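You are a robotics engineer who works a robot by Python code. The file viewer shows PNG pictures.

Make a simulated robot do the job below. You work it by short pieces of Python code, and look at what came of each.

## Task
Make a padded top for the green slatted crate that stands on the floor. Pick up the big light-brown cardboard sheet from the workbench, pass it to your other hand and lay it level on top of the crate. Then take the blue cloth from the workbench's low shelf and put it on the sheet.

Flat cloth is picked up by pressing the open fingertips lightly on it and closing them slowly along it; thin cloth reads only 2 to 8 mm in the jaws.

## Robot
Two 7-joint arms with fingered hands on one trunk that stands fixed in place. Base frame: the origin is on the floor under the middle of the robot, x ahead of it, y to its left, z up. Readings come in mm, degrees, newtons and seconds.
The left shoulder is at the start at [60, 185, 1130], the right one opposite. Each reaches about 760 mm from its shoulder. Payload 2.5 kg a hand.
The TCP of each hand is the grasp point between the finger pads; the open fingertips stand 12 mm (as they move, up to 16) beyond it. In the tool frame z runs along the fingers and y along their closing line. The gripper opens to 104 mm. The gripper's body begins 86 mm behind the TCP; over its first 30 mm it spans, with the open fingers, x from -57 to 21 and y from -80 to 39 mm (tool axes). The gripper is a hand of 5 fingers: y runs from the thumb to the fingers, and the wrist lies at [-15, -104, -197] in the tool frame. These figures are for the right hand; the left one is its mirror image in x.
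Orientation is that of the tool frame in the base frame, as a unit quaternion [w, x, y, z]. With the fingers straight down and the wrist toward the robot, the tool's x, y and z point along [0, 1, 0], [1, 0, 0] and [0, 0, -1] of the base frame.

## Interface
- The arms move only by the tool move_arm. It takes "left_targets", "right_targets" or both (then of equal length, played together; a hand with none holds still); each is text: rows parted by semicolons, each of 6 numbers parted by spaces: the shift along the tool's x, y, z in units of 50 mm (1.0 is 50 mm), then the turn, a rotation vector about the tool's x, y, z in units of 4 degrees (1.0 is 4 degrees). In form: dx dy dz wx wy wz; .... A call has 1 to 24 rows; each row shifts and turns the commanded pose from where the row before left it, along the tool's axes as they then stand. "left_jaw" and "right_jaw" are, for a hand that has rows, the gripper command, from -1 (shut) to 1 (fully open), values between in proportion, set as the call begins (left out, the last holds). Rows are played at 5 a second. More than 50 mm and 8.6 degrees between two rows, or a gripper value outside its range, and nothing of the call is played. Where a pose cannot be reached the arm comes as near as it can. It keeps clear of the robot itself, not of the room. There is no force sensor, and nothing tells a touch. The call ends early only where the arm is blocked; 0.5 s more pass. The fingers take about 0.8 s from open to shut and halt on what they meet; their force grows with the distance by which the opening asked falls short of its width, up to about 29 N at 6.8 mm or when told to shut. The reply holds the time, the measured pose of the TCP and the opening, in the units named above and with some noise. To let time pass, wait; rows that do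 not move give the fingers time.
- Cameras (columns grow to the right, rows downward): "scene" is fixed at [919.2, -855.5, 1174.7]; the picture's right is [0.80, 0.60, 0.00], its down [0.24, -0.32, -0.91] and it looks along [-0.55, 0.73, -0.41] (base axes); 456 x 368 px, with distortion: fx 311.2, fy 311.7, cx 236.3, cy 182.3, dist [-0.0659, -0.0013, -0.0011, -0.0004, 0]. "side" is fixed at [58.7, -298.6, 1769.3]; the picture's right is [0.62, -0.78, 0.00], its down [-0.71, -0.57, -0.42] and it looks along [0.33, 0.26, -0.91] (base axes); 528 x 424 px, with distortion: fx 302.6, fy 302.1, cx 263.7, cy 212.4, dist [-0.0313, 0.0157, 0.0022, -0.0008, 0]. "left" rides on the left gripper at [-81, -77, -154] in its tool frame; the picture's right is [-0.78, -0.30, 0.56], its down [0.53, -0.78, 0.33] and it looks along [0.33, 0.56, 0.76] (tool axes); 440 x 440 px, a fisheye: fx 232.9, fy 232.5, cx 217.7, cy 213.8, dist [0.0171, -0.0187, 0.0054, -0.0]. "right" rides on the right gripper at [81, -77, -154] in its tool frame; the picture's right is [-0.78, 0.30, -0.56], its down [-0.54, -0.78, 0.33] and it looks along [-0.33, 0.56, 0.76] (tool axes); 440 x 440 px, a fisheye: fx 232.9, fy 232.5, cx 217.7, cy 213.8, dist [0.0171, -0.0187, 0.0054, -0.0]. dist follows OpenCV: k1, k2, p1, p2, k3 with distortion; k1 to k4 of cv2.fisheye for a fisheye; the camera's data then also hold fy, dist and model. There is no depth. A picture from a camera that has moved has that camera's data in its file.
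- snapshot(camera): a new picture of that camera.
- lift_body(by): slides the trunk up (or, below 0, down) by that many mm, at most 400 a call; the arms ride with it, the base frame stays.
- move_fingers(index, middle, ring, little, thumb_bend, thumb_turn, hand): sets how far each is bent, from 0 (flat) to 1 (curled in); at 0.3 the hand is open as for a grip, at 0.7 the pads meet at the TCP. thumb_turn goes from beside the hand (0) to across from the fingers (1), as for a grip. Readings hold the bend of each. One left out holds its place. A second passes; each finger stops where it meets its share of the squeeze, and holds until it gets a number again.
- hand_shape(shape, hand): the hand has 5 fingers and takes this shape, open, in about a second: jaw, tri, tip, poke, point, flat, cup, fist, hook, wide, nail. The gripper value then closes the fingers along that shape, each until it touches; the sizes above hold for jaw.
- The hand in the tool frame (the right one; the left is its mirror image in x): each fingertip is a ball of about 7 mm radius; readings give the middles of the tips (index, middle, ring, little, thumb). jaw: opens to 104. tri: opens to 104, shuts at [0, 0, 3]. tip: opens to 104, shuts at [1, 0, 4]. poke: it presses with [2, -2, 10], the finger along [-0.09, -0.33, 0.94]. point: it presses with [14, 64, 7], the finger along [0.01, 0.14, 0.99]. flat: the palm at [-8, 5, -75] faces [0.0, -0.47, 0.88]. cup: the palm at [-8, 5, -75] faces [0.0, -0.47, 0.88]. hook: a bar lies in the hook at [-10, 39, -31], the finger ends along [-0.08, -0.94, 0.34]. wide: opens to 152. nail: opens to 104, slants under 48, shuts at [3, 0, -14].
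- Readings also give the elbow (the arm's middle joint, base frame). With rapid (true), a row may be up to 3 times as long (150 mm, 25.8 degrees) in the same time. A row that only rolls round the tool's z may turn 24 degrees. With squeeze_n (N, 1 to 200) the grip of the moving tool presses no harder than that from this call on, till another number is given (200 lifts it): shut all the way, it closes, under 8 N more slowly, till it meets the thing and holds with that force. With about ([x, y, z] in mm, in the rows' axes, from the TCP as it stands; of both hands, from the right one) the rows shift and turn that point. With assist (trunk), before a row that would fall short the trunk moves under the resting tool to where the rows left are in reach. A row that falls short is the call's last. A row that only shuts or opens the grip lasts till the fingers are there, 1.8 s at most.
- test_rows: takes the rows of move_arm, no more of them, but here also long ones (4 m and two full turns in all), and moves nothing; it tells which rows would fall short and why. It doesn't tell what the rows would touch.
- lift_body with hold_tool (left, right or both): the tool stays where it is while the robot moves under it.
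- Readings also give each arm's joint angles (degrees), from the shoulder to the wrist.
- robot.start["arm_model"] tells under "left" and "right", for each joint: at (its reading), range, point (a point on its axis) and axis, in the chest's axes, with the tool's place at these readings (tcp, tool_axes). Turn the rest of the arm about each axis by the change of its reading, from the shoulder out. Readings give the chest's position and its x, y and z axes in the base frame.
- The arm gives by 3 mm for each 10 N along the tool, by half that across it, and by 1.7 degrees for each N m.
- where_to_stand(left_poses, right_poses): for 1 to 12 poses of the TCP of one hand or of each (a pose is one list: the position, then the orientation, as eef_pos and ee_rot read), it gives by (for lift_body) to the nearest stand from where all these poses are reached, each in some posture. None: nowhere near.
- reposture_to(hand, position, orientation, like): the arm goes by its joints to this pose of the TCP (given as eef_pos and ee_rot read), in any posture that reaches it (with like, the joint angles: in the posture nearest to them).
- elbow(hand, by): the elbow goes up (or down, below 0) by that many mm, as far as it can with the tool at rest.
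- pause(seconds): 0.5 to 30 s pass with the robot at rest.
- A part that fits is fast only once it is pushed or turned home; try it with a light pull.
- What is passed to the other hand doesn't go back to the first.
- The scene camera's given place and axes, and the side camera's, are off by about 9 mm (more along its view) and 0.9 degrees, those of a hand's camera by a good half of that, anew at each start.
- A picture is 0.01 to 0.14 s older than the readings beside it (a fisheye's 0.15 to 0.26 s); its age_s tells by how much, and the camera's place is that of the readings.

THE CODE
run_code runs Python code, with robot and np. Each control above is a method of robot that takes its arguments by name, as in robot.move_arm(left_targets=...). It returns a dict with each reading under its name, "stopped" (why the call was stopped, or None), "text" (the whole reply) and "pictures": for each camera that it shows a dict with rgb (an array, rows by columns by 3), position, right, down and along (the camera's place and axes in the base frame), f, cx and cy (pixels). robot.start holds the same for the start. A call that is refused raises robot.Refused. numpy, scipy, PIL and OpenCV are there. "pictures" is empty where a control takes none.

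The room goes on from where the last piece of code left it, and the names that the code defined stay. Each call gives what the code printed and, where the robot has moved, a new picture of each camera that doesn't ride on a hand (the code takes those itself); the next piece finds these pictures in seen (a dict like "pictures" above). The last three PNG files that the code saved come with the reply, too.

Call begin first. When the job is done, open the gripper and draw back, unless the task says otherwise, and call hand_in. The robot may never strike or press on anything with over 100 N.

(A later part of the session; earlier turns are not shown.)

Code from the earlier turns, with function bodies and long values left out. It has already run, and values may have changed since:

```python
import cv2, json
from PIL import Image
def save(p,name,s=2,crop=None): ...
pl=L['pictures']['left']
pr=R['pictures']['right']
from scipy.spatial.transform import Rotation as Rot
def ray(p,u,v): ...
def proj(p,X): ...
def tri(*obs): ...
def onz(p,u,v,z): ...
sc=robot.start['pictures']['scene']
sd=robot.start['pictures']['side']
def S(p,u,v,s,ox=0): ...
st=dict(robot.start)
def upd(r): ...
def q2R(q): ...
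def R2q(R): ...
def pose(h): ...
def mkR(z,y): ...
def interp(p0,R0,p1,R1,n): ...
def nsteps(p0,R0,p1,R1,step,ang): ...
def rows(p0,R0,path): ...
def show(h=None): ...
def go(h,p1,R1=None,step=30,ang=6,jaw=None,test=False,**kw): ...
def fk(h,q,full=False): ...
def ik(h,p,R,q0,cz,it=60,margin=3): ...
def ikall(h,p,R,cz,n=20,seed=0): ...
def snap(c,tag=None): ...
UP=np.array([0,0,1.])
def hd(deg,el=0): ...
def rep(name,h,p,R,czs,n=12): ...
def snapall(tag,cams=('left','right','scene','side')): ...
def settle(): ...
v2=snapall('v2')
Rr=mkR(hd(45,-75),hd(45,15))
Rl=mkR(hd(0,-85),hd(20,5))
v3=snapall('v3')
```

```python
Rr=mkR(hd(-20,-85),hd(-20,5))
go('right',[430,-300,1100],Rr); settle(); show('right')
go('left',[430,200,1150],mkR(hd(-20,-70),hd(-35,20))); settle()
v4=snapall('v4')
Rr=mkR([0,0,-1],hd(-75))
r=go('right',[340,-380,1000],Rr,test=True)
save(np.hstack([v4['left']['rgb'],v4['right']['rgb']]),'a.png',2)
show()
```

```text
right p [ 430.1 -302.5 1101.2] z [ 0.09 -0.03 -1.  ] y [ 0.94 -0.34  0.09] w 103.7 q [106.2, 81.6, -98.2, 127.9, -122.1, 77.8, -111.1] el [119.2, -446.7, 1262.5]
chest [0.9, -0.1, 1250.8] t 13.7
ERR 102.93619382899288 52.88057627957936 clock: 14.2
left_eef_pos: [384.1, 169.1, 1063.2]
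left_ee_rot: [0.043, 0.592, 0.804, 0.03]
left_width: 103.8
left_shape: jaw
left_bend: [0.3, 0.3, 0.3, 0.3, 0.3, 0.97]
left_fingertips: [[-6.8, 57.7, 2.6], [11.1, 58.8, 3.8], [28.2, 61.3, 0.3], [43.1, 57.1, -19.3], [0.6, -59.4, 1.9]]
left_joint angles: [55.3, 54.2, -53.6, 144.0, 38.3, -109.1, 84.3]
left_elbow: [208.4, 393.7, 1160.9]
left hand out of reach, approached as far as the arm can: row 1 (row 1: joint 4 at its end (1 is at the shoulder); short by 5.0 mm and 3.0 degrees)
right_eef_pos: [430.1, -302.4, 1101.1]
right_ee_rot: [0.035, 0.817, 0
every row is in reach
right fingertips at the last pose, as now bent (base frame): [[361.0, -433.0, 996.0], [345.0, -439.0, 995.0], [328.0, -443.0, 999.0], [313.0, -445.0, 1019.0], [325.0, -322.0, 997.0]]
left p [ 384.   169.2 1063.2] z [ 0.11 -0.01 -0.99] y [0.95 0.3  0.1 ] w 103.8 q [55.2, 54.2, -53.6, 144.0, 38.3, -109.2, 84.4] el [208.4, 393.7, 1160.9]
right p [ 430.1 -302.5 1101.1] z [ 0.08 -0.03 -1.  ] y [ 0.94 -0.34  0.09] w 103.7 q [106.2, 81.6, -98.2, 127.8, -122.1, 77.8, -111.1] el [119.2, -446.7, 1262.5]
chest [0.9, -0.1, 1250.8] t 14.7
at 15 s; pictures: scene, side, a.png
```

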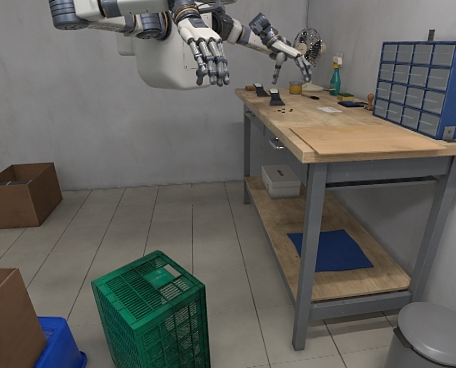

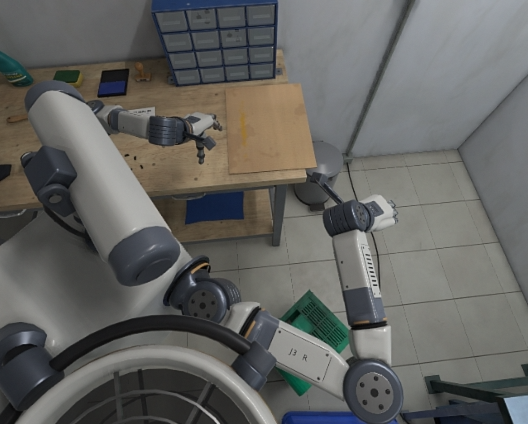

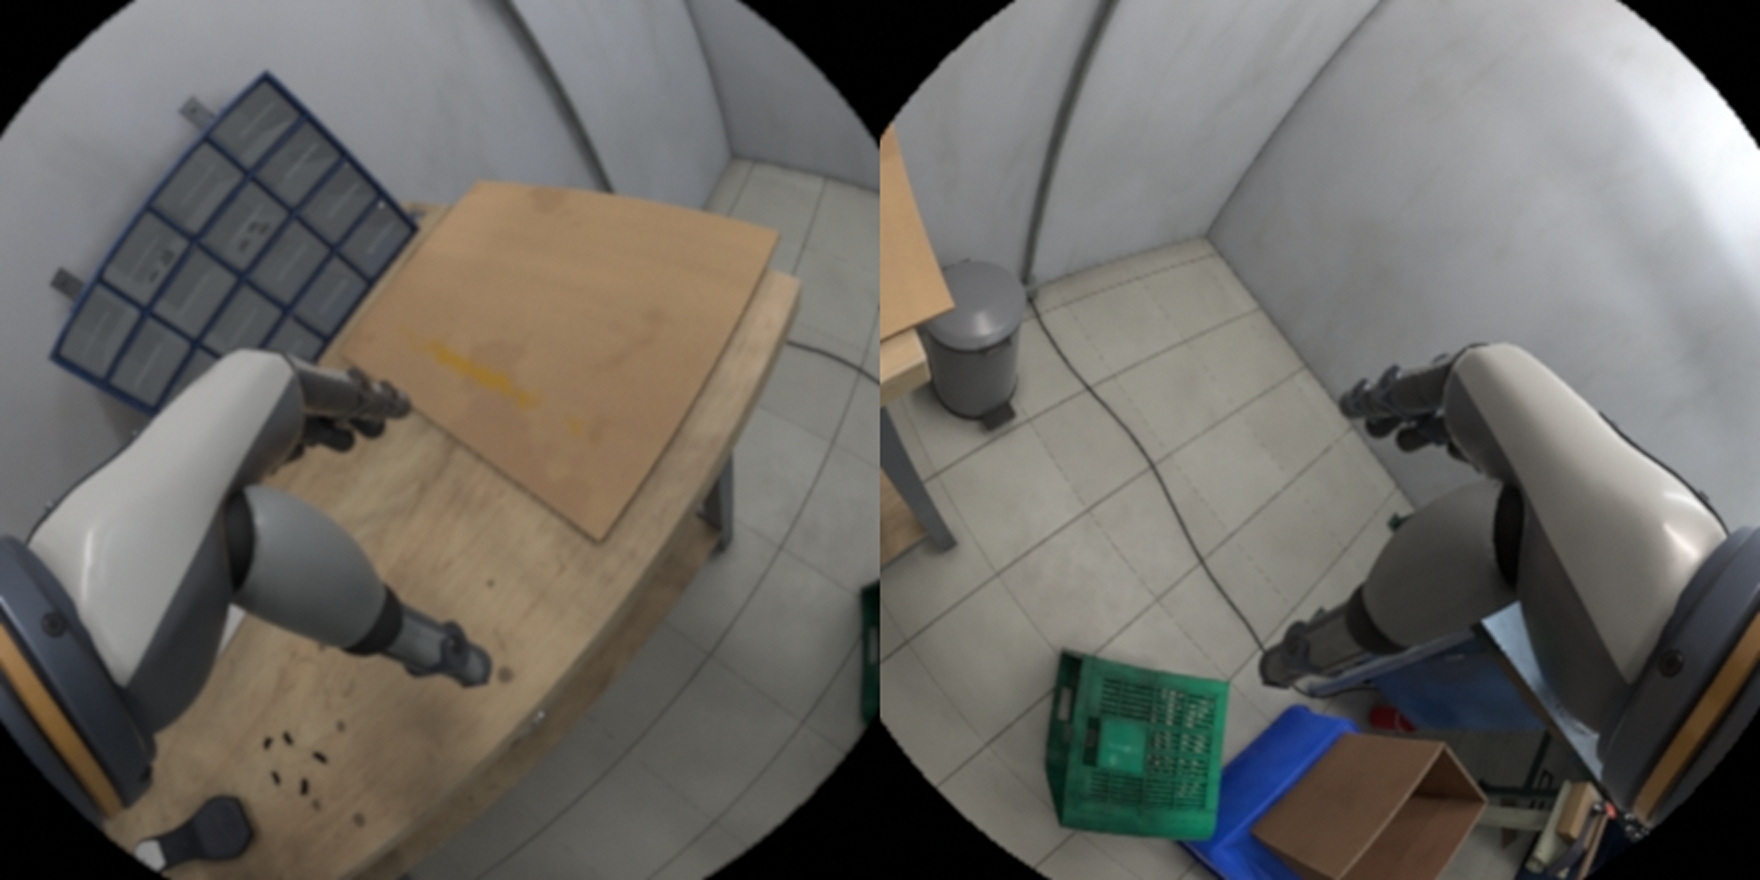

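```python
go('right',[340,-380,1000],Rr); settle(); show('right')
Rl=mkR(hd(0,-80),hd(0,10))
r=go('left',[470,250,1130],Rl,test=True)
if 'every row' in r['text']: go('left',[470,250,1130],Rl)
settle()
v5=snapall('v5')
save(np.hstack([v5['left']['rgb'],v5['right']['rgb']]),'a.png',2)
show()
```

```text
right p [ 340.2 -378.1 1000. ] z [-0. -0. -1.] y [ 0.26 -0.97  0.  ] w 103.7 q [91.4, 83.9, -104.8, 129.5, -130.1, 99.6, -58.5] el [106.4, -449.6, 1246.3]
chest [0.9, -0.1, 1250.8] t 17.7
every row is in reach
left fingertips at the last pose, as now bent (base frame): [[529.0, 245.0, 1138.0], [530.0, 262.0, 1137.0], [530.0, 279.0, 1141.0], [524.0, 294.0, 1159.0], [413.0, 251.0, 1119.0]]
ERR 4.405678154382113 0.315681691270777 clock: 19.1
left_eef_pos: [469.9, 253.4, 1132.8]
left_ee_rot: [0.06, 0.706, 0.704, 0.06]
left_width: 103.8
left_shape: jaw
left_bend: [0.3, 0.3, 0.3, 0.3, 0.3, 0.97]
left_fingertips: [[-6.8, 57.7, 2.6], [11.1, 58.8, 3.8], [28.2, 61.3, 0.3], [43.1, 57.1, -19.3], [0.6, -59.4, 1.9]]
left_joint angles: [59.3, 69.9, -40.9, 121.9, 58.4, -78.7, 44.4]
left_elbow: [155.3, 437.4, 1211.1]
right_eef_pos: [339.9, -378.1, 1000.0]
right_ee_rot: [0.002, 0.991, 0.131, -0.001]
right_width: 103.7
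right_shape: jaw
right_bend: [0.3, 0.3, 0.3, 0.3, 0.3, 0.97]
right_fingertips: [[6.5, 59.1, 3.4], [-11.3, 59.1, 4.4],
left p [ 469.9  253.3 1132.7] z [ 0.17 -0.   -0.99] y [ 0.99 -0.    0.17] w 103.8 q [59.2, 69.9, -41.0, 122.1, 58.1, -78.8, 44.7] el [155.3, 437.4, 1211.1]
right p [ 340.1 -378.1  999.9] z [-0. -0. -1.] y [ 0.26 -0.97  0.  ] w 103.7 q [91.3, 84.0, -104.8, 129.5, -130.1, 99.6, -58.6] el [106.4, -449.6, 1246.3]
chest [0.9, -0.1, 1250.8] t 19.6
at 20 s; pictures: scene, side, a.png
```

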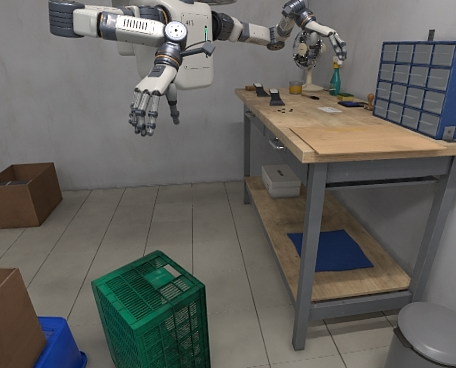

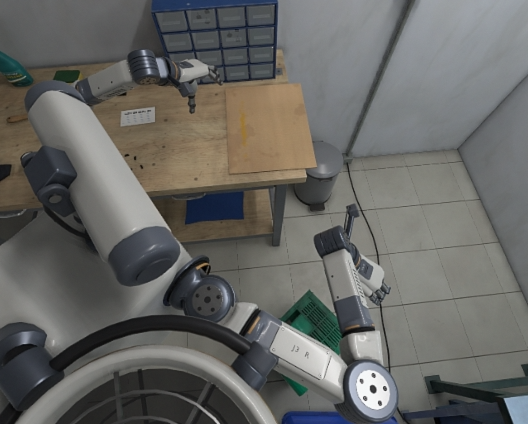

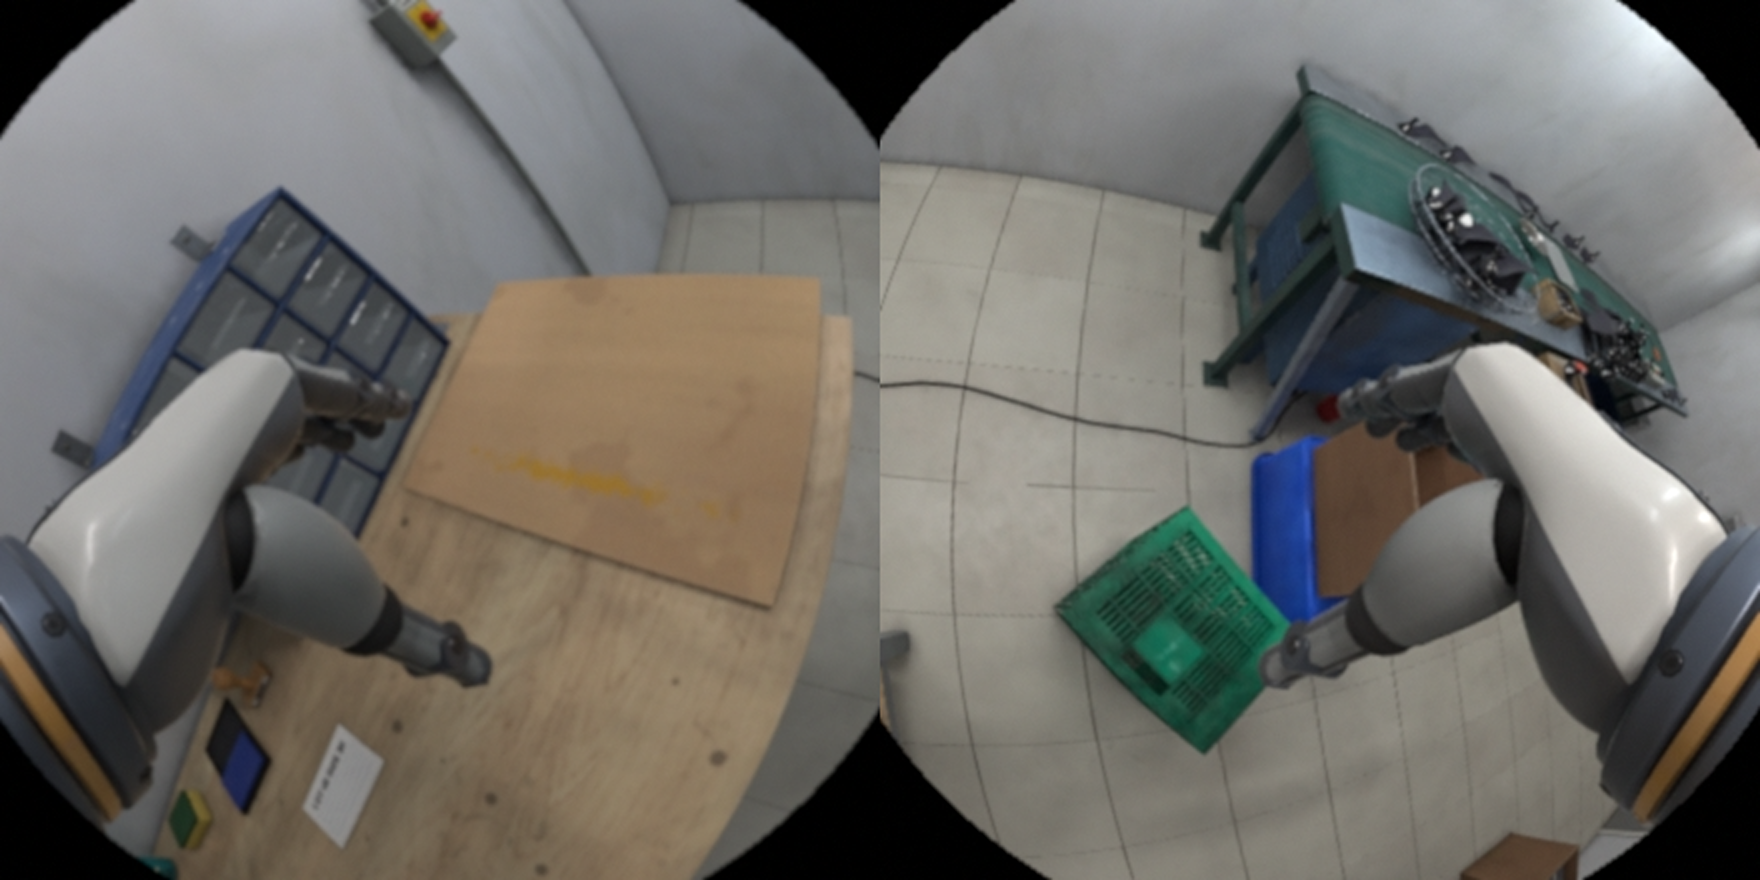

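```python
from scipy.optimize import least_squares
OBS=[]
def add(p,s,ox,**pts):
    for n,(u,v) in pts.items(): OBS.append((p,n,(u-ox+.5)/s-.5,(v+.5)/s-.5))
add(pl,2,0,sNL=(745,558),sNR=(789,260),sFR=(474,248),sFL=(399,454),bNR=(817,298),cTR=(262,173),cBR=(430,310),room=(631,148),k1=(704,690),k2=(510,738),k3=(401,488))
add(pr,2,880,sNR=(1154,437),sFR=(1098,154),bNR=(1117,449),bFR=(1061,76),cBR=(1030,136),btn=(1414,27),room=(1347,317),C=(1259,749),D=(1195,864))
add(v2['left'],2,0,sNL=(699,680),sNR=(739,329),sFR=(437,381),bNR=(776,361),cTR=(220,300),btn=(375,131),room=(639,294),k1=(650,848))
add(v2['right'],2,880,sNR=(1113,458),sFR=(1131,227),sFL=(942,163),bNR=(1065,452),cTR=(1181,11),cBR=(1077,192),btn=(1428,180),room=(1337,504),bFR=(1116,166))
add(v3['left'],2,0,sNL=(598,533),sNR=(791,229),sFR=(490,166),sFL=(346,336),bNR=(811,277),cTR=(274,54),cTL=(54,338),cBR=(425,213),room=(749,150))
add(v3['right'],2,880,sNL=(937,292),sNR=(1258,482),sFR=(1307,272),sFL=(1137,160),bNR=(1211,461),cTR=(1387,70),cBR=(1259,223),cBL=(1052,98),btn=(1594,285))
add(v4['right'],2,880,sNR=(954,307),room=(1208,237),B=(1082,655),C=(1229,682),D=(1213,840),A=(1061,824))
add(v5['left'],2,0,sNL=(771,605),sNR=(819,279),sFR=(498,284),sFL=(405,487),bNR=(852,318),cTR=(280,188),cBR=(449,343),btn=(430,19),room=(672,205),k1=(718,758),k2=(491,799),k3=(405,522))
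add(v5['right'],2,880,B=(1056,608),C=(1187,507),A=(1205,753))
add(sc,3,0,sNL=(868,385),sNR=(958,462),sFR=(1340,445),bNR=(910,456),A=(474,752),B=(614,853),C=(402,988),D=(275,848),clNL=(862,702),cTL=(1149,126),cBL=(1118,345),cBR=(1310,416),shNL=(735,532))
add(sd,3,0,sNL=(688,520),sFR=(902,251),sFL=(678,265),bNR=(918,510),bFR=(848,149),B=(945,887),C=(1064,1008),D=(902,1187),clNL=(556,672),cTL=(456,36),cTR=(833,2),cBL=(527,258),cBR=(826,235),room=(1375,448),k1=(587,537),k3=(649,283),shNL=(82,770))
CAMS=['left','right','scene','side']
CAL={c:np.zeros(6) for c in CAMS}
def cal(p,x=None):
    x=CAL[p['cam']] if x is None else x
    M=np.stack([p['right'],p['down'],p['along']],1); U,_,Vt=np.linalg.svd(M); M=U@Vt
    M2=M@Rot.from_rotvec(np.radians(x[3:])).as_matrix()
    q=dict(p); q['position']=p['position']+M@x[:3]; q['right'],q['down'],q['along']=M2.T; return q
def BA():
    names=sorted({o[1] for o in OBS}); X0=[tri(*[(cal(p),u,v) for p,n,u,v in OBS if n==k])[0] for k in names]
    ps={id(o[0]):o[0] for o in OBS}
    def res(x):
        c={k:x[6*i:6*i+6] for i,k in enumerate(CAMS)}; X=dict(zip(names,x[24:].reshape(-1,3)))
        cp={i:cal(p,c[p['cam']]) for i,p in ps.items()}
        r=[(proj(cp[id(p)],X[n])[0]-[u,v])/0.7 for p,n,u,v in OBS]
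        for k in CAMS:
            s=1 if k in('scene','side') else .6
            r.append(c[k]/np.array([6,6,9,.6,.6,.6])/s)
        if 'room' in X: r.append([X['room'][2]/2])
        r.append([(X[k][2]-X['A'][2])/1.5 for k in 'BCD'])
        return np.concatenate(r)
    s=least_squares(res,np.r_[np.concatenate([CAL[c] for c in CAMS]),np.ravel(X0)],loss='soft_l1')
    for i,k in enumerate(CAMS): CAL[k]=s.x[6*i:6*i+6]; print(k,CAL[k].round(2))
    X=dict(zip(names,s.x[24:].reshape(-1,3))); r=res(s.x)[:2*len(OBS)].reshape(-1,2)*.7
    print('rms',np.sqrt((r**2).mean()))
    for o,e in zip(OBS,r):
        if np.linalg.norm(e)>1.5: print('  out',o[0]['cam'],o[0]['tag'],o[1],e.round(1))
    return X
X=BA()
for k in X: print(k,X[k].round(1))
d=lambda a,b: np.linalg.norm(X[a]-X[b]).round(1)
print(d('sNL','sNR'),d('sFL','sFR'),d('sNL','sFL'),d('sNR','sFR'),'crate',d('A','B'),d('C','D'),d('B','C'),d('A','D'))
```

```text
left [ 4.23 -5.57  5.38 -0.62  0.08  0.03]
right [-3.05 -2.37  5.24 -0.06 -0.66  0.43]
scene [ 6.78 -0.45 -0.59  0.29 -0.25  0.48]
side [-1.52 -0.32 -2.48  0.18 -0.28 -0.38]
rms 1.5534295496117763
  out right start bNR [ 0.4 10.9]
  out right start D [-0.2  1.5]
  out left v2 bNR [-2.9 -2.1]
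  out right v2 sFL [ 2.2 -0.7]
  out right v2 bNR [-3.1  8.3]
  out left v3 bNR [-2.5 -3.2]
  out right v3 bNR [-5.3  7. ]
  out right v4 sNR [ 0.2 -1.6]
  out right v4 B [ 1.8 -0.8]
  out right v5 B [2.5 1.6]
  out right v5 A [-1.8  0.4]
  out scene start bNR [ 0.4 -5.7]
  out scene start A [-1.3 -2. ]
  out scene start B [0.2 2.1]
  out scene start D [-0.2 -3.6]
  out side start bNR [-1.   3.8]
  out side start B [-5.1 -5.4]
  out side start D [ 3.  -0.2]
A [  76.1 -254.   467.1]
B [ 365.8 -295.7  467.7]
C [ 328.9 -543.2  468.1]
D [  35.  -504.2  466.1]
bFR [1014.   381.2  905.4]
bNR [562.  -61.7 914.5]
btn [1329.4   -9.9 1201.3]
cBL [583.6 581.8 903.5]
cBR [863.7 300.9 904.5]
cTL [ 581.4  576.5 1197.2]
cTR [ 865.5  303.8 1198.6]
clNL [279.4 438.8 250.5]
k1 [323.8 214.5 900.2]
k2 [349.6 385.1 924.4]
k3 [649.7 423.8 903.7]
room [1974.  -555.2    0.1]
sFL [692.8 414.2 903. ]
sFR [901.8 202.2 905.8]
sNL [408.7 137.9 904.3]
sNR [616.3 -76.2 904.7]
shNL [-379.   962.6  241.9]
298.3 297.7 396.3 398.7 crate 292.7 296.5 250.2 253.5
at 20 s; pictures: none, as the robot has not moved
```

```python
OBS=[o for o in OBS if not((o[1]=='bNR' and o[0]['cam'] in('right','side')) or o[1]=='k2' or (o[1]=='B' and o[0]['cam']=='side'))]
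add(v3['right'],2,880,bNR=(1199,492)); add(v2['right'],2,880,bNR=(1061,487)); add(pr,2,880,bNR=(1121,471))
X=BA()
for k in X: print(k,X[k].round(1))
def over(p,pts=(),lines=(),s=3,crop=None,name=None,col=(255,0,0)):
    q=cal(p); im=p['rgb']; ox=oy=0
    if crop: im=im[crop[1]:crop[3],crop[0]:crop[2]]; ox,oy=crop[:2]
    im=cv2.resize(im,None,fx=s,fy=s,interpolation=cv2.INTER_CUBIC).copy()
    f=lambda P:((proj(q,P)-[ox,oy]+.5)*s-.5)
    for P in pts:
        u=f(P)[0]; cv2.circle(im,(int(round(u[0])),int(round(u[1]))),3,col,1)
    for L in lines:
        L=np.array(L,float)
        for a,b in zip(L[:-1],L[1:]):
            u=f(a+(b-a)*np.linspace(0,1,20)[:,None]); cv2.polylines(im,[np.round(u).astype(np.int32)],False,col,1)
    if name: Image.fromarray(im).save(name)
    return im
P=[X[k] for k in X]
a=over(v3['right'],P,crop=(100,190,230,290),s=6); b=over(v2['right'],P,crop=(30,180,160,280),s=6)
c=over(sc,P,crop=(270,100,400,200),s=6); d_=over(v2['left'],P,crop=(310,130,440,230),s=6)
Image.fromarray(np.vstack([np.hstack([a,b]),np.hstack([c,d_])])).save('a.png')
```

```text
left [ 5.38 -3.52  4.96 -0.43 -0.02  0.16]
right [-2.54 -3.2   5.4  -0.1  -0.66  0.4 ]
scene [ 5.83  0.94 -2.4   0.29 -0.26  0.38]
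side [-0.89 -2.21 -5.47  0.06 -0.26 -0.43]
rms 0.7263412328235419
  out right start D [-0.3  1.6]
  out right v2 sFL [ 2.1 -0.7]
  out right v3 sNR [-1.8  0.1]
  out right v5 B [1.8 3.1]
  out right v5 A [-1.9  0.3]
  out scene start A [-1.2 -2.2]
  out scene start D [-0.3 -3.8]
  out side start D [ 2.5 -0.4]
  out right start bNR [0.8 3.2]
A [  74.8 -254.3  465.1]
B [ 364.3 -291.5  465.7]
C [ 328.8 -545.1  466.1]
D [  33.5 -506.   464. ]
bFR [1014.1  380.7  905.5]
bNR [564.4 -69.1 899.6]
btn [1321.1  -10.8 1202.1]
cBL [583.1 581.  903.7]
cBR [863.6 300.3 904.7]
cTL [ 580.9  575.8 1197.8]
cTR [ 865.6  303.1 1198.7]
clNL [278.7 437.9 248.9]
k1 [323.2 215.3 899.7]
k3 [650.5 424.8 902.2]
room [1974.5 -557.     0.1]
sFL [692.8 414.  903. ]
sFR [901.8 201.7 905.8]
sNL [407.9 138.4 903.9]
sNR [615.9 -76.3 904.1]
shNL [-382.1  963.   239.2]
at 20 s; pictures: a.png
```

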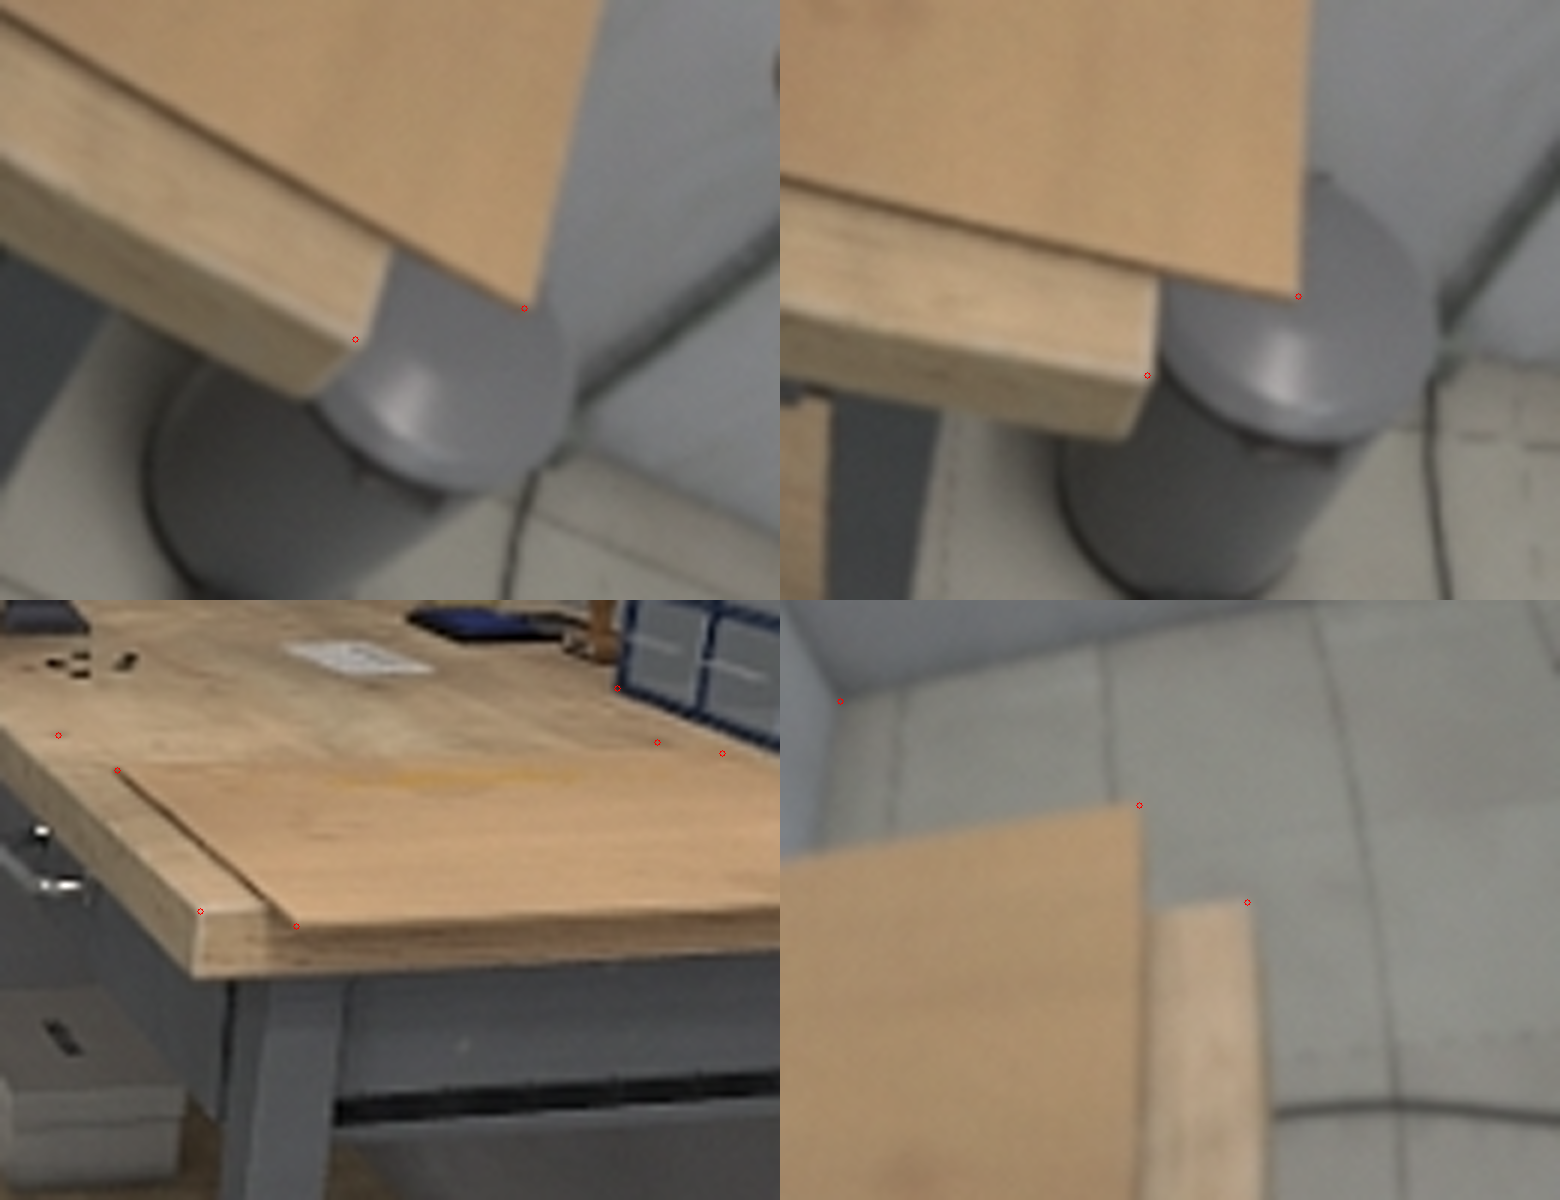

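```python
O=np.array([564.,-70,0]); ea=hd(135); eb=hd(45)
def AB(a,b,z): return O+a*ea+b*eb+z*UP
def toAB(p): p=np.array(p,float); return np.array([(p-O)@ea,(p-O)@eb,p[2]]).round(1)
upd(robot.lift_body(by=100)); cz=st['chest position'][2]
RR=mkR(hd(52),UP); pR=AB(-35,-160,cz-98)
q,e=ik('right',pR,RR,[30,25,-25,100,-30,28,72],cz); print(pR,q,e,fk('right',q,True)[2][3])
RL=mkR(hd(-46),-UP); pL=np.array([500,60,cz+100])
for m,qq,el in ikall('left',pL,RL,cz,30): print(round(m),qq.round(),el.round())
```

```text
[ 475.612 -207.886 1252.7  ] [  7.111  37.027   1.232  86.992 -12.905  58.984  71.671] 4.708982044809267e-05 [ 106.508 -347.949 -211.209]
35 [ 95.  44. -50. 104. -90.  80.  17.] [ 262.  363. 1381.]
33 [ 93.  44. -48. 104. -91.  82.  17.] [ 265.  360. 1376.]
29 [ 141.   50. -110.  104.  -61.   49.    8.] [ 184.  380. 1491.]
21 [ 149.   47. -122.  104.  -53.   44.    3.] [ 169.  373. 1513.]
18 [ 152.   46. -126.  104.  -50.   42.    1.] [ 164.  369. 1520.]
13 [-28. 134.  54. 104. -50.  42.   1.] [ 164.  369. 1521.]
9 [  78.   23.  -19.  104. -110.  106.   12.] [ 309.  286. 1316.]
8 [  90.   41.  -42.  104.   86.  -85. -164.] [ 273.  352. 1365.]
7 [  77.   22.  -17.  104. -112.  108.   11.] [ 311.  279. 1313.]
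6 [  80.   29.  -25.  104.   75. -100. -166.] [ 300.  307. 1327.]
5 [-17. 142.  38. 104. -30.  34. -14.] [ 140.  343. 1555.]
5 [  76.   19.  -15.  104. -114.  110.   11.] [ 314.  270. 1309.]
3 [  76.   18.  -14.  104. -115.  112.   10.] [ 316.  262. 1307.]
3 [-18. 140.  40. 104. 147. -35. 169.] [ 143.  347. 1551.]
3 [-63. 128. 100. 104. -77.  63.  15.] [ 222.  384. 1437.]
3 [  77.   21.  -16.  104.   67. -109. -169.] [ 312.  274. 1311.]
at 21 s; pictures: scene, side
```

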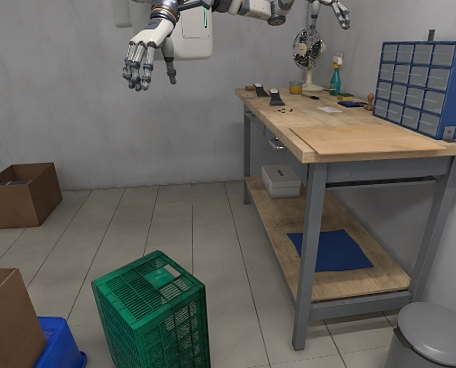

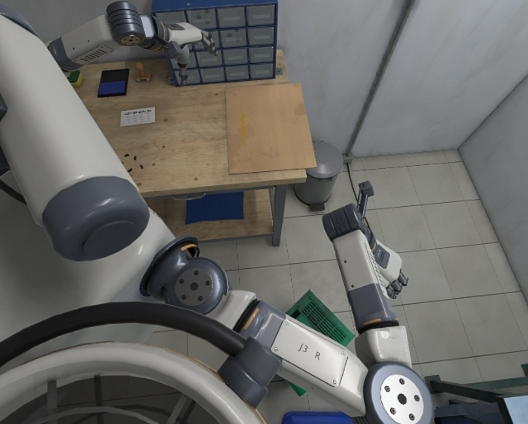

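```python
def jpath(h,q1):
    q0=np.array(st[h+'_joint angles']); cz=st['chest position'][2]
    for t in np.linspace(0,1,7):
        p,R,pts,_=fk(h,q0+(np.array(q1)-q0)*t,True); print(round(t,2),(p+[0,0,cz]).round(),'AB',toAB(p+[0,0,cz]).round(),'el',(pts[3]+[0,0,cz]).round())
def repo(h,p,R,like):
    try:
        r=upd(robot.reposture_to(hand=h,position=[float(a) for a in p],orientation=R2q(R),like=[float(a) for a in like]))
        if r['stopped']: print('STOPPED',r['stopped'])
        return r
    except robot.Refused as e: print('REFUSED',e)
jpath('right',q); print(); jpath('left',[95,44,-50,104,-90,80,17])
r=repo('right',pR,RR,q); show('right')
```

```text
0.0 [ 340. -378. 1099.] AB [ -60. -376. 1099.] el [ 108. -451. 1346.]
0.17 [ 365. -294. 1081.] AB [ -18. -299. 1080.] el [ 142. -442. 1332.]
0.33 [ 380. -198. 1085.] AB [  39. -221. 1084.] el [ 167. -429. 1302.]
0.5 [ 392. -116. 1118.] AB [  89. -154. 1118.] el [ 178. -412. 1263.]
0.67 [ 413.  -76. 1175.] AB [ 103. -111. 1175.] el [ 172. -393. 1218.]
0.83 [ 446. -103. 1231.] AB [  60. -106. 1231.] el [ 148. -371. 1175.]
1.0 [ 476. -208. 1253.] AB [ -35. -160. 1253.] el [ 107. -348. 1139.]

0.0 [ 471.  253. 1230.] AB [ 295.  162. 1230.] el [ 158.  434. 1311.]
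0.17 [ 558.  226. 1370.] AB [ 214.  205. 1370.] el [ 178.  426. 1313.]
0.33 [ 552.  170. 1509.] AB [ 178.  162. 1509.] el [ 199.  415. 1319.]
0.5 [ 493.   93. 1578.] AB [ 165.   65. 1578.] el [ 218.  404. 1329.]
0.67 [ 446.   26. 1559.] AB [ 151.  -16. 1559.] el [ 236.  391. 1343.]
0.83 [ 454.    8. 1496.] AB [ 133.  -23. 1496.] el [ 251.  377. 1361.]
1.0 [ 501.   58. 1451.] AB [ 135.   46. 1451.] el [ 263.  362. 1381.]
REFUSED it found no way there; nothing moved
right p [ 340.3 -378.4 1098.9] z [-0. -0. -1.] y [ 0.26 -0.97  0.  ] w 103.7 q [89.7, 83.9, -103.3, 129.4, -130.3, 99.5, -58.6] el [104.3, -449.0, 1347.3]
chest [-1.1, 0.1, 1350.7] t 21.4
at 21 s; pictures: scene, side
```

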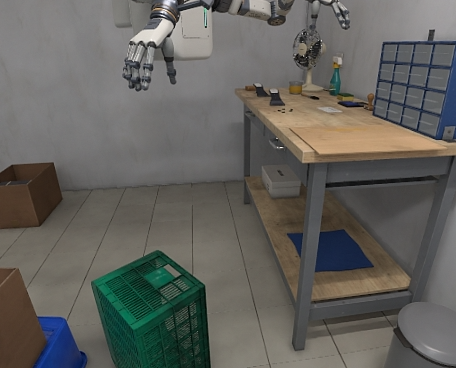

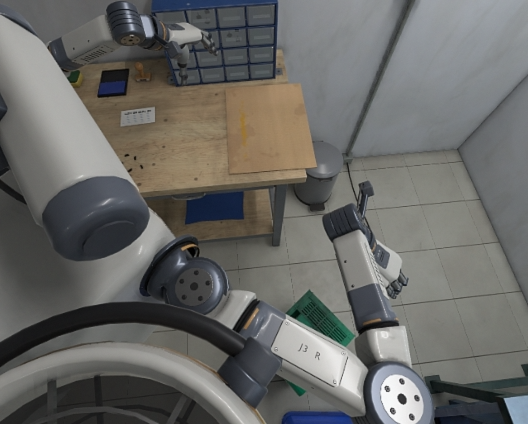

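```python
def jgo(h,q1,n=3):
    q0=np.array(st[h+'_joint angles']); cz=st['chest position'][2]
    for t in np.linspace(0,1,n+1)[1:]:
        qq=q0+(np.array(q1)-q0)*t; p,R=fk(h,qq)
        r=repo(h,p+[0,0,cz],Rot.from_matrix(R).as_matrix(),qq)
        if r is None or r['stopped']: return False
        print(t,qq.round(),st[h+'_joint angles'])
    return True
ok=jgo('right',q,3); show('right')
```

```text
0.3333333333333333 [ 62.  68. -68. 115. -91.  86. -15.] [65.0, 68.6, -71.5, 115.2, -90.3, 85.1, -15.3]
0.6666666666666666 [ 35.  53. -34. 101. -52.  72.  28.] [35.4, 53.3, -35.0, 100.8, -50.9, 71.9, 27.3]
REFUSED it found no way there; nothing moved
right p [ 412.9  -77.  1174.3] z [ 0.51  0.8  -0.33] y [-0.85  0.52 -0.06] w 103.7 q [35.4, 53.3, -35.0, 100.8, -50.9, 71.9, 27.3] el [170.1, -392.1, 1222.7]
chest [0.1, 0.9, 1350.8] t 24.7
at 25 s; pictures: scene, side
```

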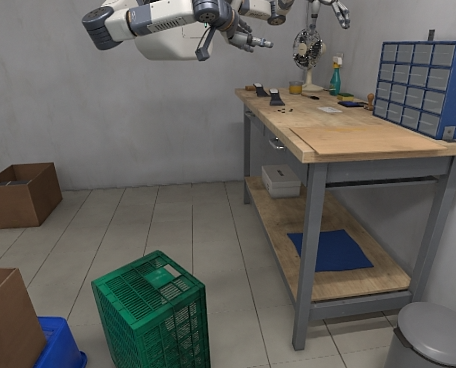

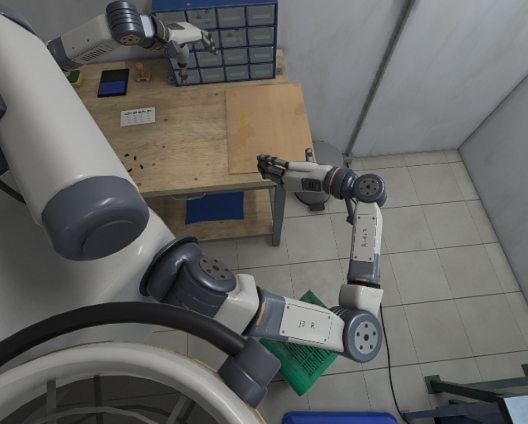

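```python
r=go('right',pR,RR,test=True)
print(robot.where_to_stand(right_poses=[list(map(float,AB(-22,55,902)))+R2q(mkR(hd(55),UP))])['text'])
```

```text
every row is in reach
right fingertips at the last pose, as now bent (base frame): [[472.0, -200.0, 1312.0], [486.0, -210.0, 1313.0], [497.0, -224.0, 1313.0], [497.0, -248.0, 1311.0], [477.0, -205.0, 1195.0]]
by: -500.0
at 25 s; pictures: scene, side
```

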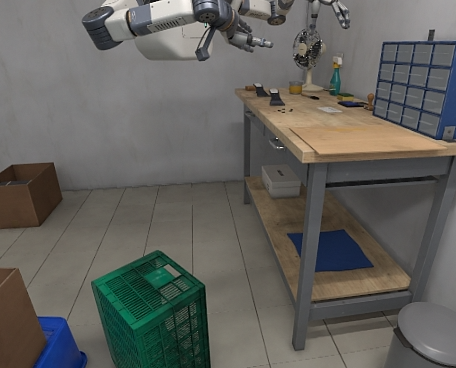

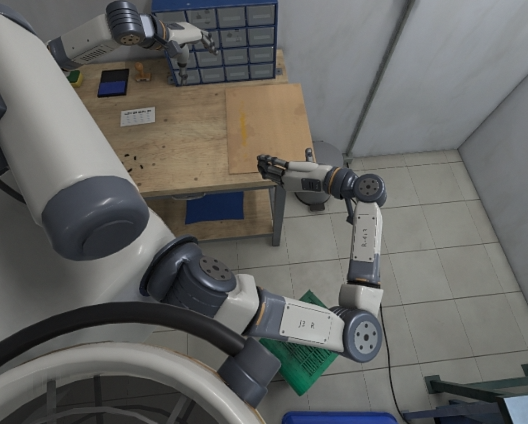

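```python
go('right',pR,RR); show('right')
ok=jgo('left',[95,44,-50,104,-90,80,17],4); show()
```

```text
right p [ 474.8 -208.7 1251. ] z [ 0.62  0.79 -0.  ] y [-0.    0.01  1.  ] w 103.7 q [8.9, 49.8, -14.1, 87.2, 8.7, 58.4, 55.8] el [110.2, -389.9, 1176.3]
chest [-0.4, 0.1, 1351.2] t 28.5
0.25 [ 69.  64. -44. 118.  21. -39.  38.] [69.0, 63.5, -43.7, 117.4, 22.3, -38.9, 37.0]
0.5 [ 78.  57. -46. 113. -16.   1.  31.] [77.9, 57.1, -46.5, 112.9, -7.1, 0.8, 22.4]
0.75 [ 86.  51. -48. 108. -53.  40.  24.] [89.7, 52.2, -52.7, 108.3, -48.5, 38.3, 20.9]
1.0 [ 95.  44. -50. 104. -90.  80.  17.] [97.1, 45.1, -52.7, 103.8, -88.5, 78.2, 16.5]
left p [ 501.    58.1 1451.8] z [ 0.69 -0.72  0.  ] y [ 0. -0. -1.] w 103.8 q [97.1, 45.1, -52.7, 103.8, -88.5, 78.2, 16.5] el [257.4, 361.7, 1385.2]
right p [ 475.  -208.4 1251. ] z [ 0.62  0.79 -0.  ] y [-0.01  0.01  1.  ] w 103.7 q [9.0, 50.0, -14.2, 87.3, 8.9, 58.4, 55.6] el [107.2, -391.2, 1179.0]
chest [0.5, -0.6, 1349.2] t 34.7
at 35 s; pictures: scene, side
```

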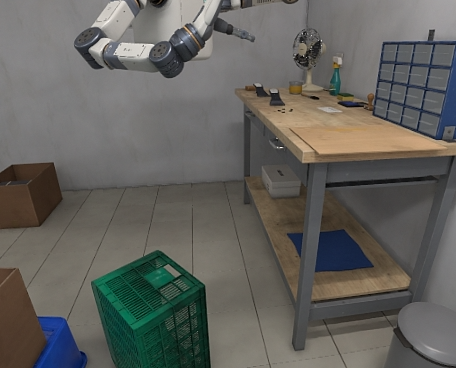

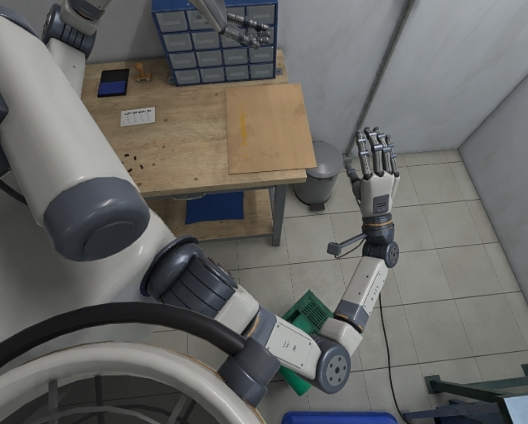

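```python
csc,csd=cal(sc),cal(sd)
print('knob R',tri(S(csc,318,20,3),S(csd,775,1085,3)))
print('knob L',tri(S(csc,708,55,3),S(csd,75,445,3)))
for z in (1330,1380,1430):
    print(z,[onz(*S(csd,u,v,3),z) for u,v in((520,1040),(845,1260),(215,1260),(110,530),(60,450),(60,690))])
print('chest low front R',[onz(*S(csc,555,370,3),z) for z in (850,880,910)])
# bench features on planes
def onb(p,u,v,b):
    o,d=ray(p,u,v); t=(b-(o-O)@eb)/(d@eb); return toAB(o+t*d)
def ona(p,u,v,a):
    o,d=ray(p,u,v); t=(a-(o-O)@ea)/(d@ea); return toAB(o+t*d)
print('scraper',toAB(onz(*S(csc,830,315,3),900)),toAB(onz(*S(csc,788,290,3),900)),'screws',toAB(onz(*S(csc,855,332,3),900)))
print('cloth',[toAB(onz(*S(csc,u,v,3),245)) for u,v in((862,702),(1032,688),(1120,800),(945,815))], toAB(onz(*S(csd,731,657,3),245)))
print('shelf',toAB(X['shNL']),[toAB(onz(*S(csc,u,v,3),240)) for u,v in((938,897),(1232,855))])
print('handle',toAB(tri(S(csc,828,446,3),S(csd,530,595,3))[0]))
```

```text
knob R (array([  42.4, -299.5, 1290.8]), [0.3, 0.3])
knob L (array([  42.6,  303.8, 1290.1]), [1.2, 1.2])
1330 [array([ -15. , -198.9, 1330. ]), array([  11.4, -363.7, 1330. ]), array([-153.5, -161.6, 1330. ]), array([  22. ,  182.7, 1330. ]), array([  35.3,  257. , 1330. ]), array([ -52.1,  115.9, 1330. ])]
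1380 [array([  -6.8, -210.1, 1380. ]), array([  16.6, -356.4, 1380. ]), array([-129.7, -176.9, 1380. ]), array([  26. ,  128.7, 1380. ]), array([  37.8,  194.7, 1380. ]), array([ -39.8,   69.4, 1380. ])]
1430 [array([   1.4, -221.2, 1430. ]), array([  21.8, -349. , 1430. ]), array([-106. , -192.3, 1430. ]), array([  30.1,   74.7, 1430. ]), array([  40.4,  132.3, 1430. ]), array([ -27.4,   22.9, 1430. ])]
chest low front R [array([-134.5,  139.6,  850. ]), array([-36.6,  47.8, 880. ]), array([ 61.3, -43.9, 910. ])]
scraper [761.  120.6 900. ] [1057.5  111.5  900. ] screws [605.2 120.1 900. ]
cloth [array([566.3, 158.7, 245. ]), array([561.7, 483.7, 245. ]), array([235. , 476.4, 245. ]), array([246.7, 195.7, 245. ])] [241.3 156.6 245. ]
shelf [1399.5   61.5  239.2] [array([ 92. , 128.6, 240. ]), array([ 96.8, 577.4, 240. ])]
handle [473.1  45.7 758.2]
at 35 s; pictures: none, as the robot has not moved
```

```python
upd(robot.elbow(hand='left',by=70))
upd(robot.lift_body(by=-200)); show()
upd(robot.lift_body(by=1000-st['chest position'][2])); settle(); show()
v6=snapall('v6')
SH=[X['sNL'],X['sNR'],X['sFR'],X['sFL'],X['sNL']]
BE=[AB(400,0,900),AB(0,0,900),AB(0,640,900)]
Image.fromarray(np.hstack([over(v6['left'],lines=[SH,BE],s=2),over(v6['right'],lines=[SH,BE],s=2)])).save('a.png')
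```

```text
left p [ 502.1   57.4 1252. ] z [ 0.69 -0.72  0.  ] y [-0.   -0.01 -1.  ] w 103.8 q [123.2, 51.6, -88.0, 104.0, -72.9, 58.9, 13.4] el [216.1, 387.0, 1252.7]
right p [ 474.7 -208.  1053.3] z [ 0.62  0.79 -0.  ] y [-0.01  0.01  1.  ] w 103.7 q [8.9, 49.7, -14.0, 87.1, 8.5, 58.5, 55.8] el [108.4, -389.1, 980.1]
chest [0.3, 0.8, 1152.5] t 39.1
left p [ 501.2   57.6 1099.8] z [ 0.69 -0.72  0.01] y [-0.   -0.01 -1.  ] w 103.8 q [123.0, 51.7, -88.0, 104.2, -73.0, 58.8, 13.5] el [212.1, 383.2, 1100.7]
right p [ 475.3 -206.9  900.6] z [ 0.62  0.79 -0.  ] y [-0.    0.01  1.  ] w 103.7 q [8.9, 49.5, -14.1, 86.8, 8.4, 58.8, 55.7] el [106.9, -383.0, 825.4]
chest [-0.2, -0.7, 1001.0] t 42.0
at 42 s; pictures: scene, side, a.png
```

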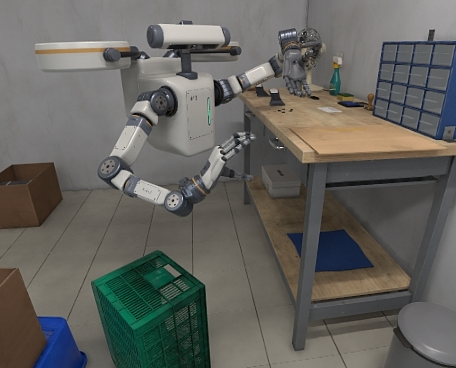

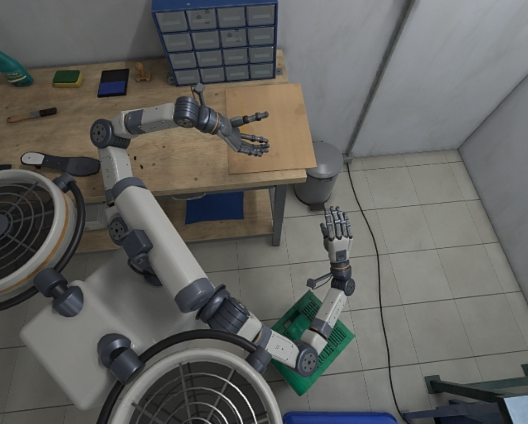

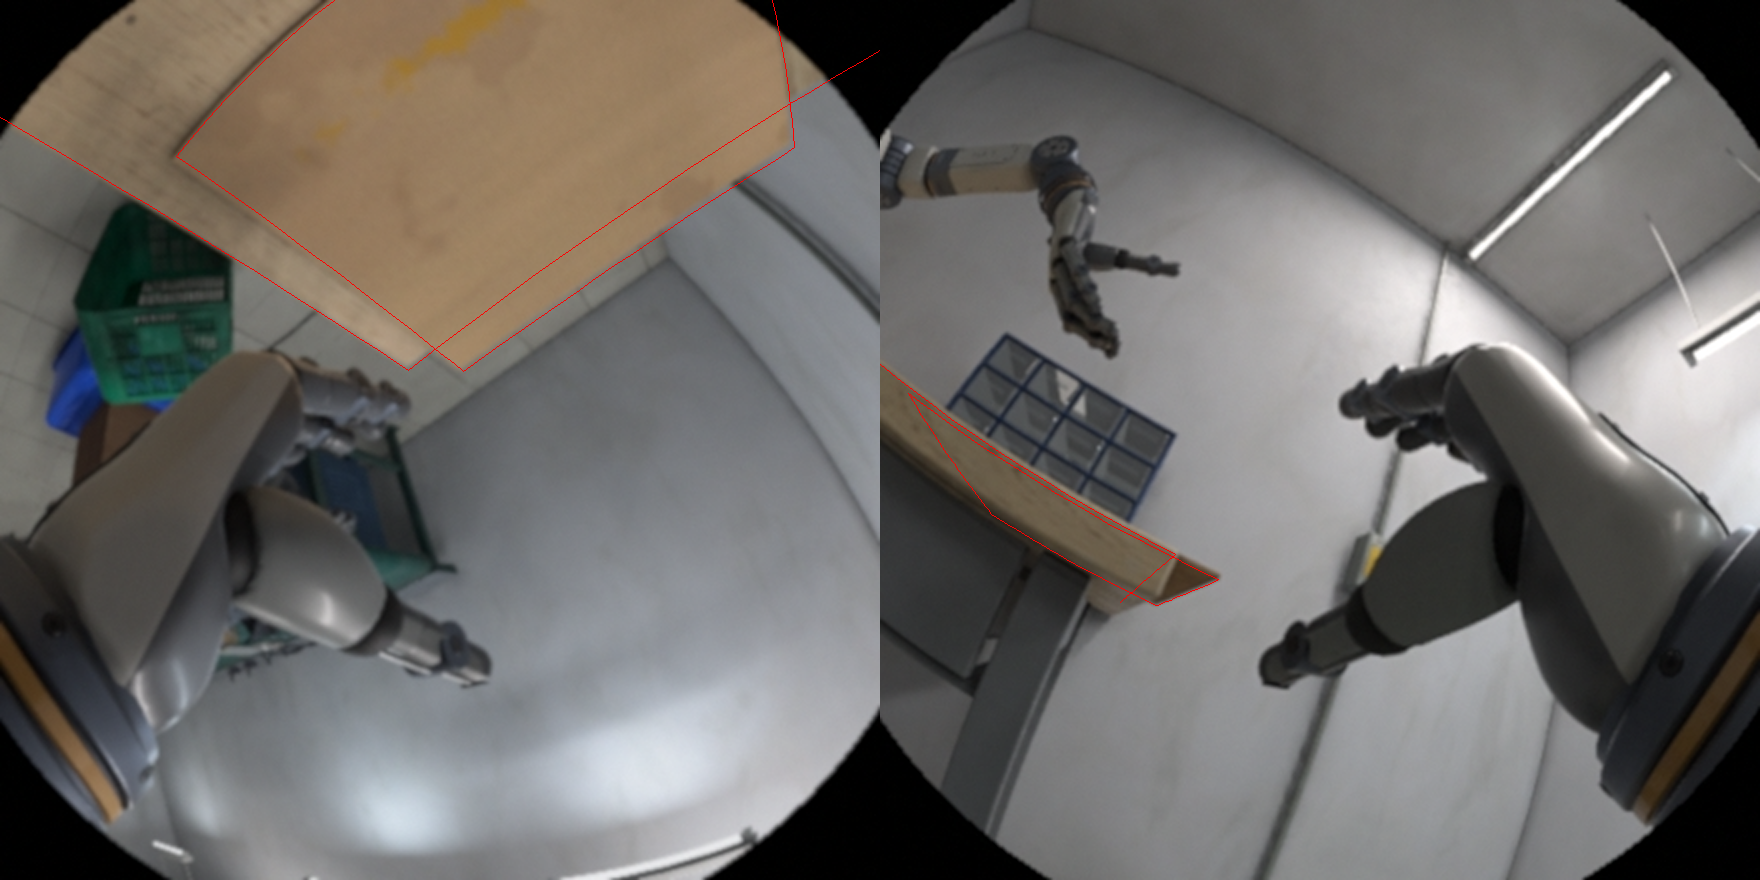

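```python
RR=mkR(hd(55),UP)
r=go('right',AB(-23,57,902),RR,test=True)
go('right',AB(-33,0,902),RR,step=20); go('right',AB(-33,0,902),RR); settle(); show('right'); print(toAB(pose('right')[0]))
v7=snapall('v7')
def tips(h):
    p,R=pose(h); return np.array(st[h+'_fingertips'])@R.T+p
print([toAB(t) for t in tips('right')])
Image.fromarray(np.hstack([over(v7['left'],tips('right'),lines=[SH,BE],s=2),over(v7['right'],tips('right'),lines=[SH,BE],s=2)])).save('a.png')
Image.fromarray(np.hstack([over(v7['scene'],tips('right'),s=5,crop=(200,100,360,240)),over(v7['side'],tips('right'),s=5,crop=(250,120,410,260))])).save('b.png')
```

```text
every row is in reach
right fingertips at the last pose, as now bent (base frame): [[617.0, -40.0, 960.0], [631.0, -49.0, 961.0], [643.0, -62.0, 960.0], [644.0, -86.0, 958.0], [621.0, -44.0, 843.0]]
right p [587.3 -94.5 901.7] z [0.57 0.82 0.  ] y [ 0.   -0.01  1.  ] w 103.7 q [39.6, 27.0, -32.0, 59.7, -2.4, 57.1, 57.1] el [229.3, -299.5, 824.8]
chest [-0.2, -0.7, 1001.0] t 45.3
[-33.8  -0.8 901.7]
[array([-27.2,   1.3, 960.8]), array([-44.6,   5.4, 960.7]), array([-62. ,   3.9, 960. ]), array([-80.1, -12.6, 959.1]), array([-32.9,   1.2, 843.3])]
at 45 s; pictures: scene, side, a.png, b.png
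```

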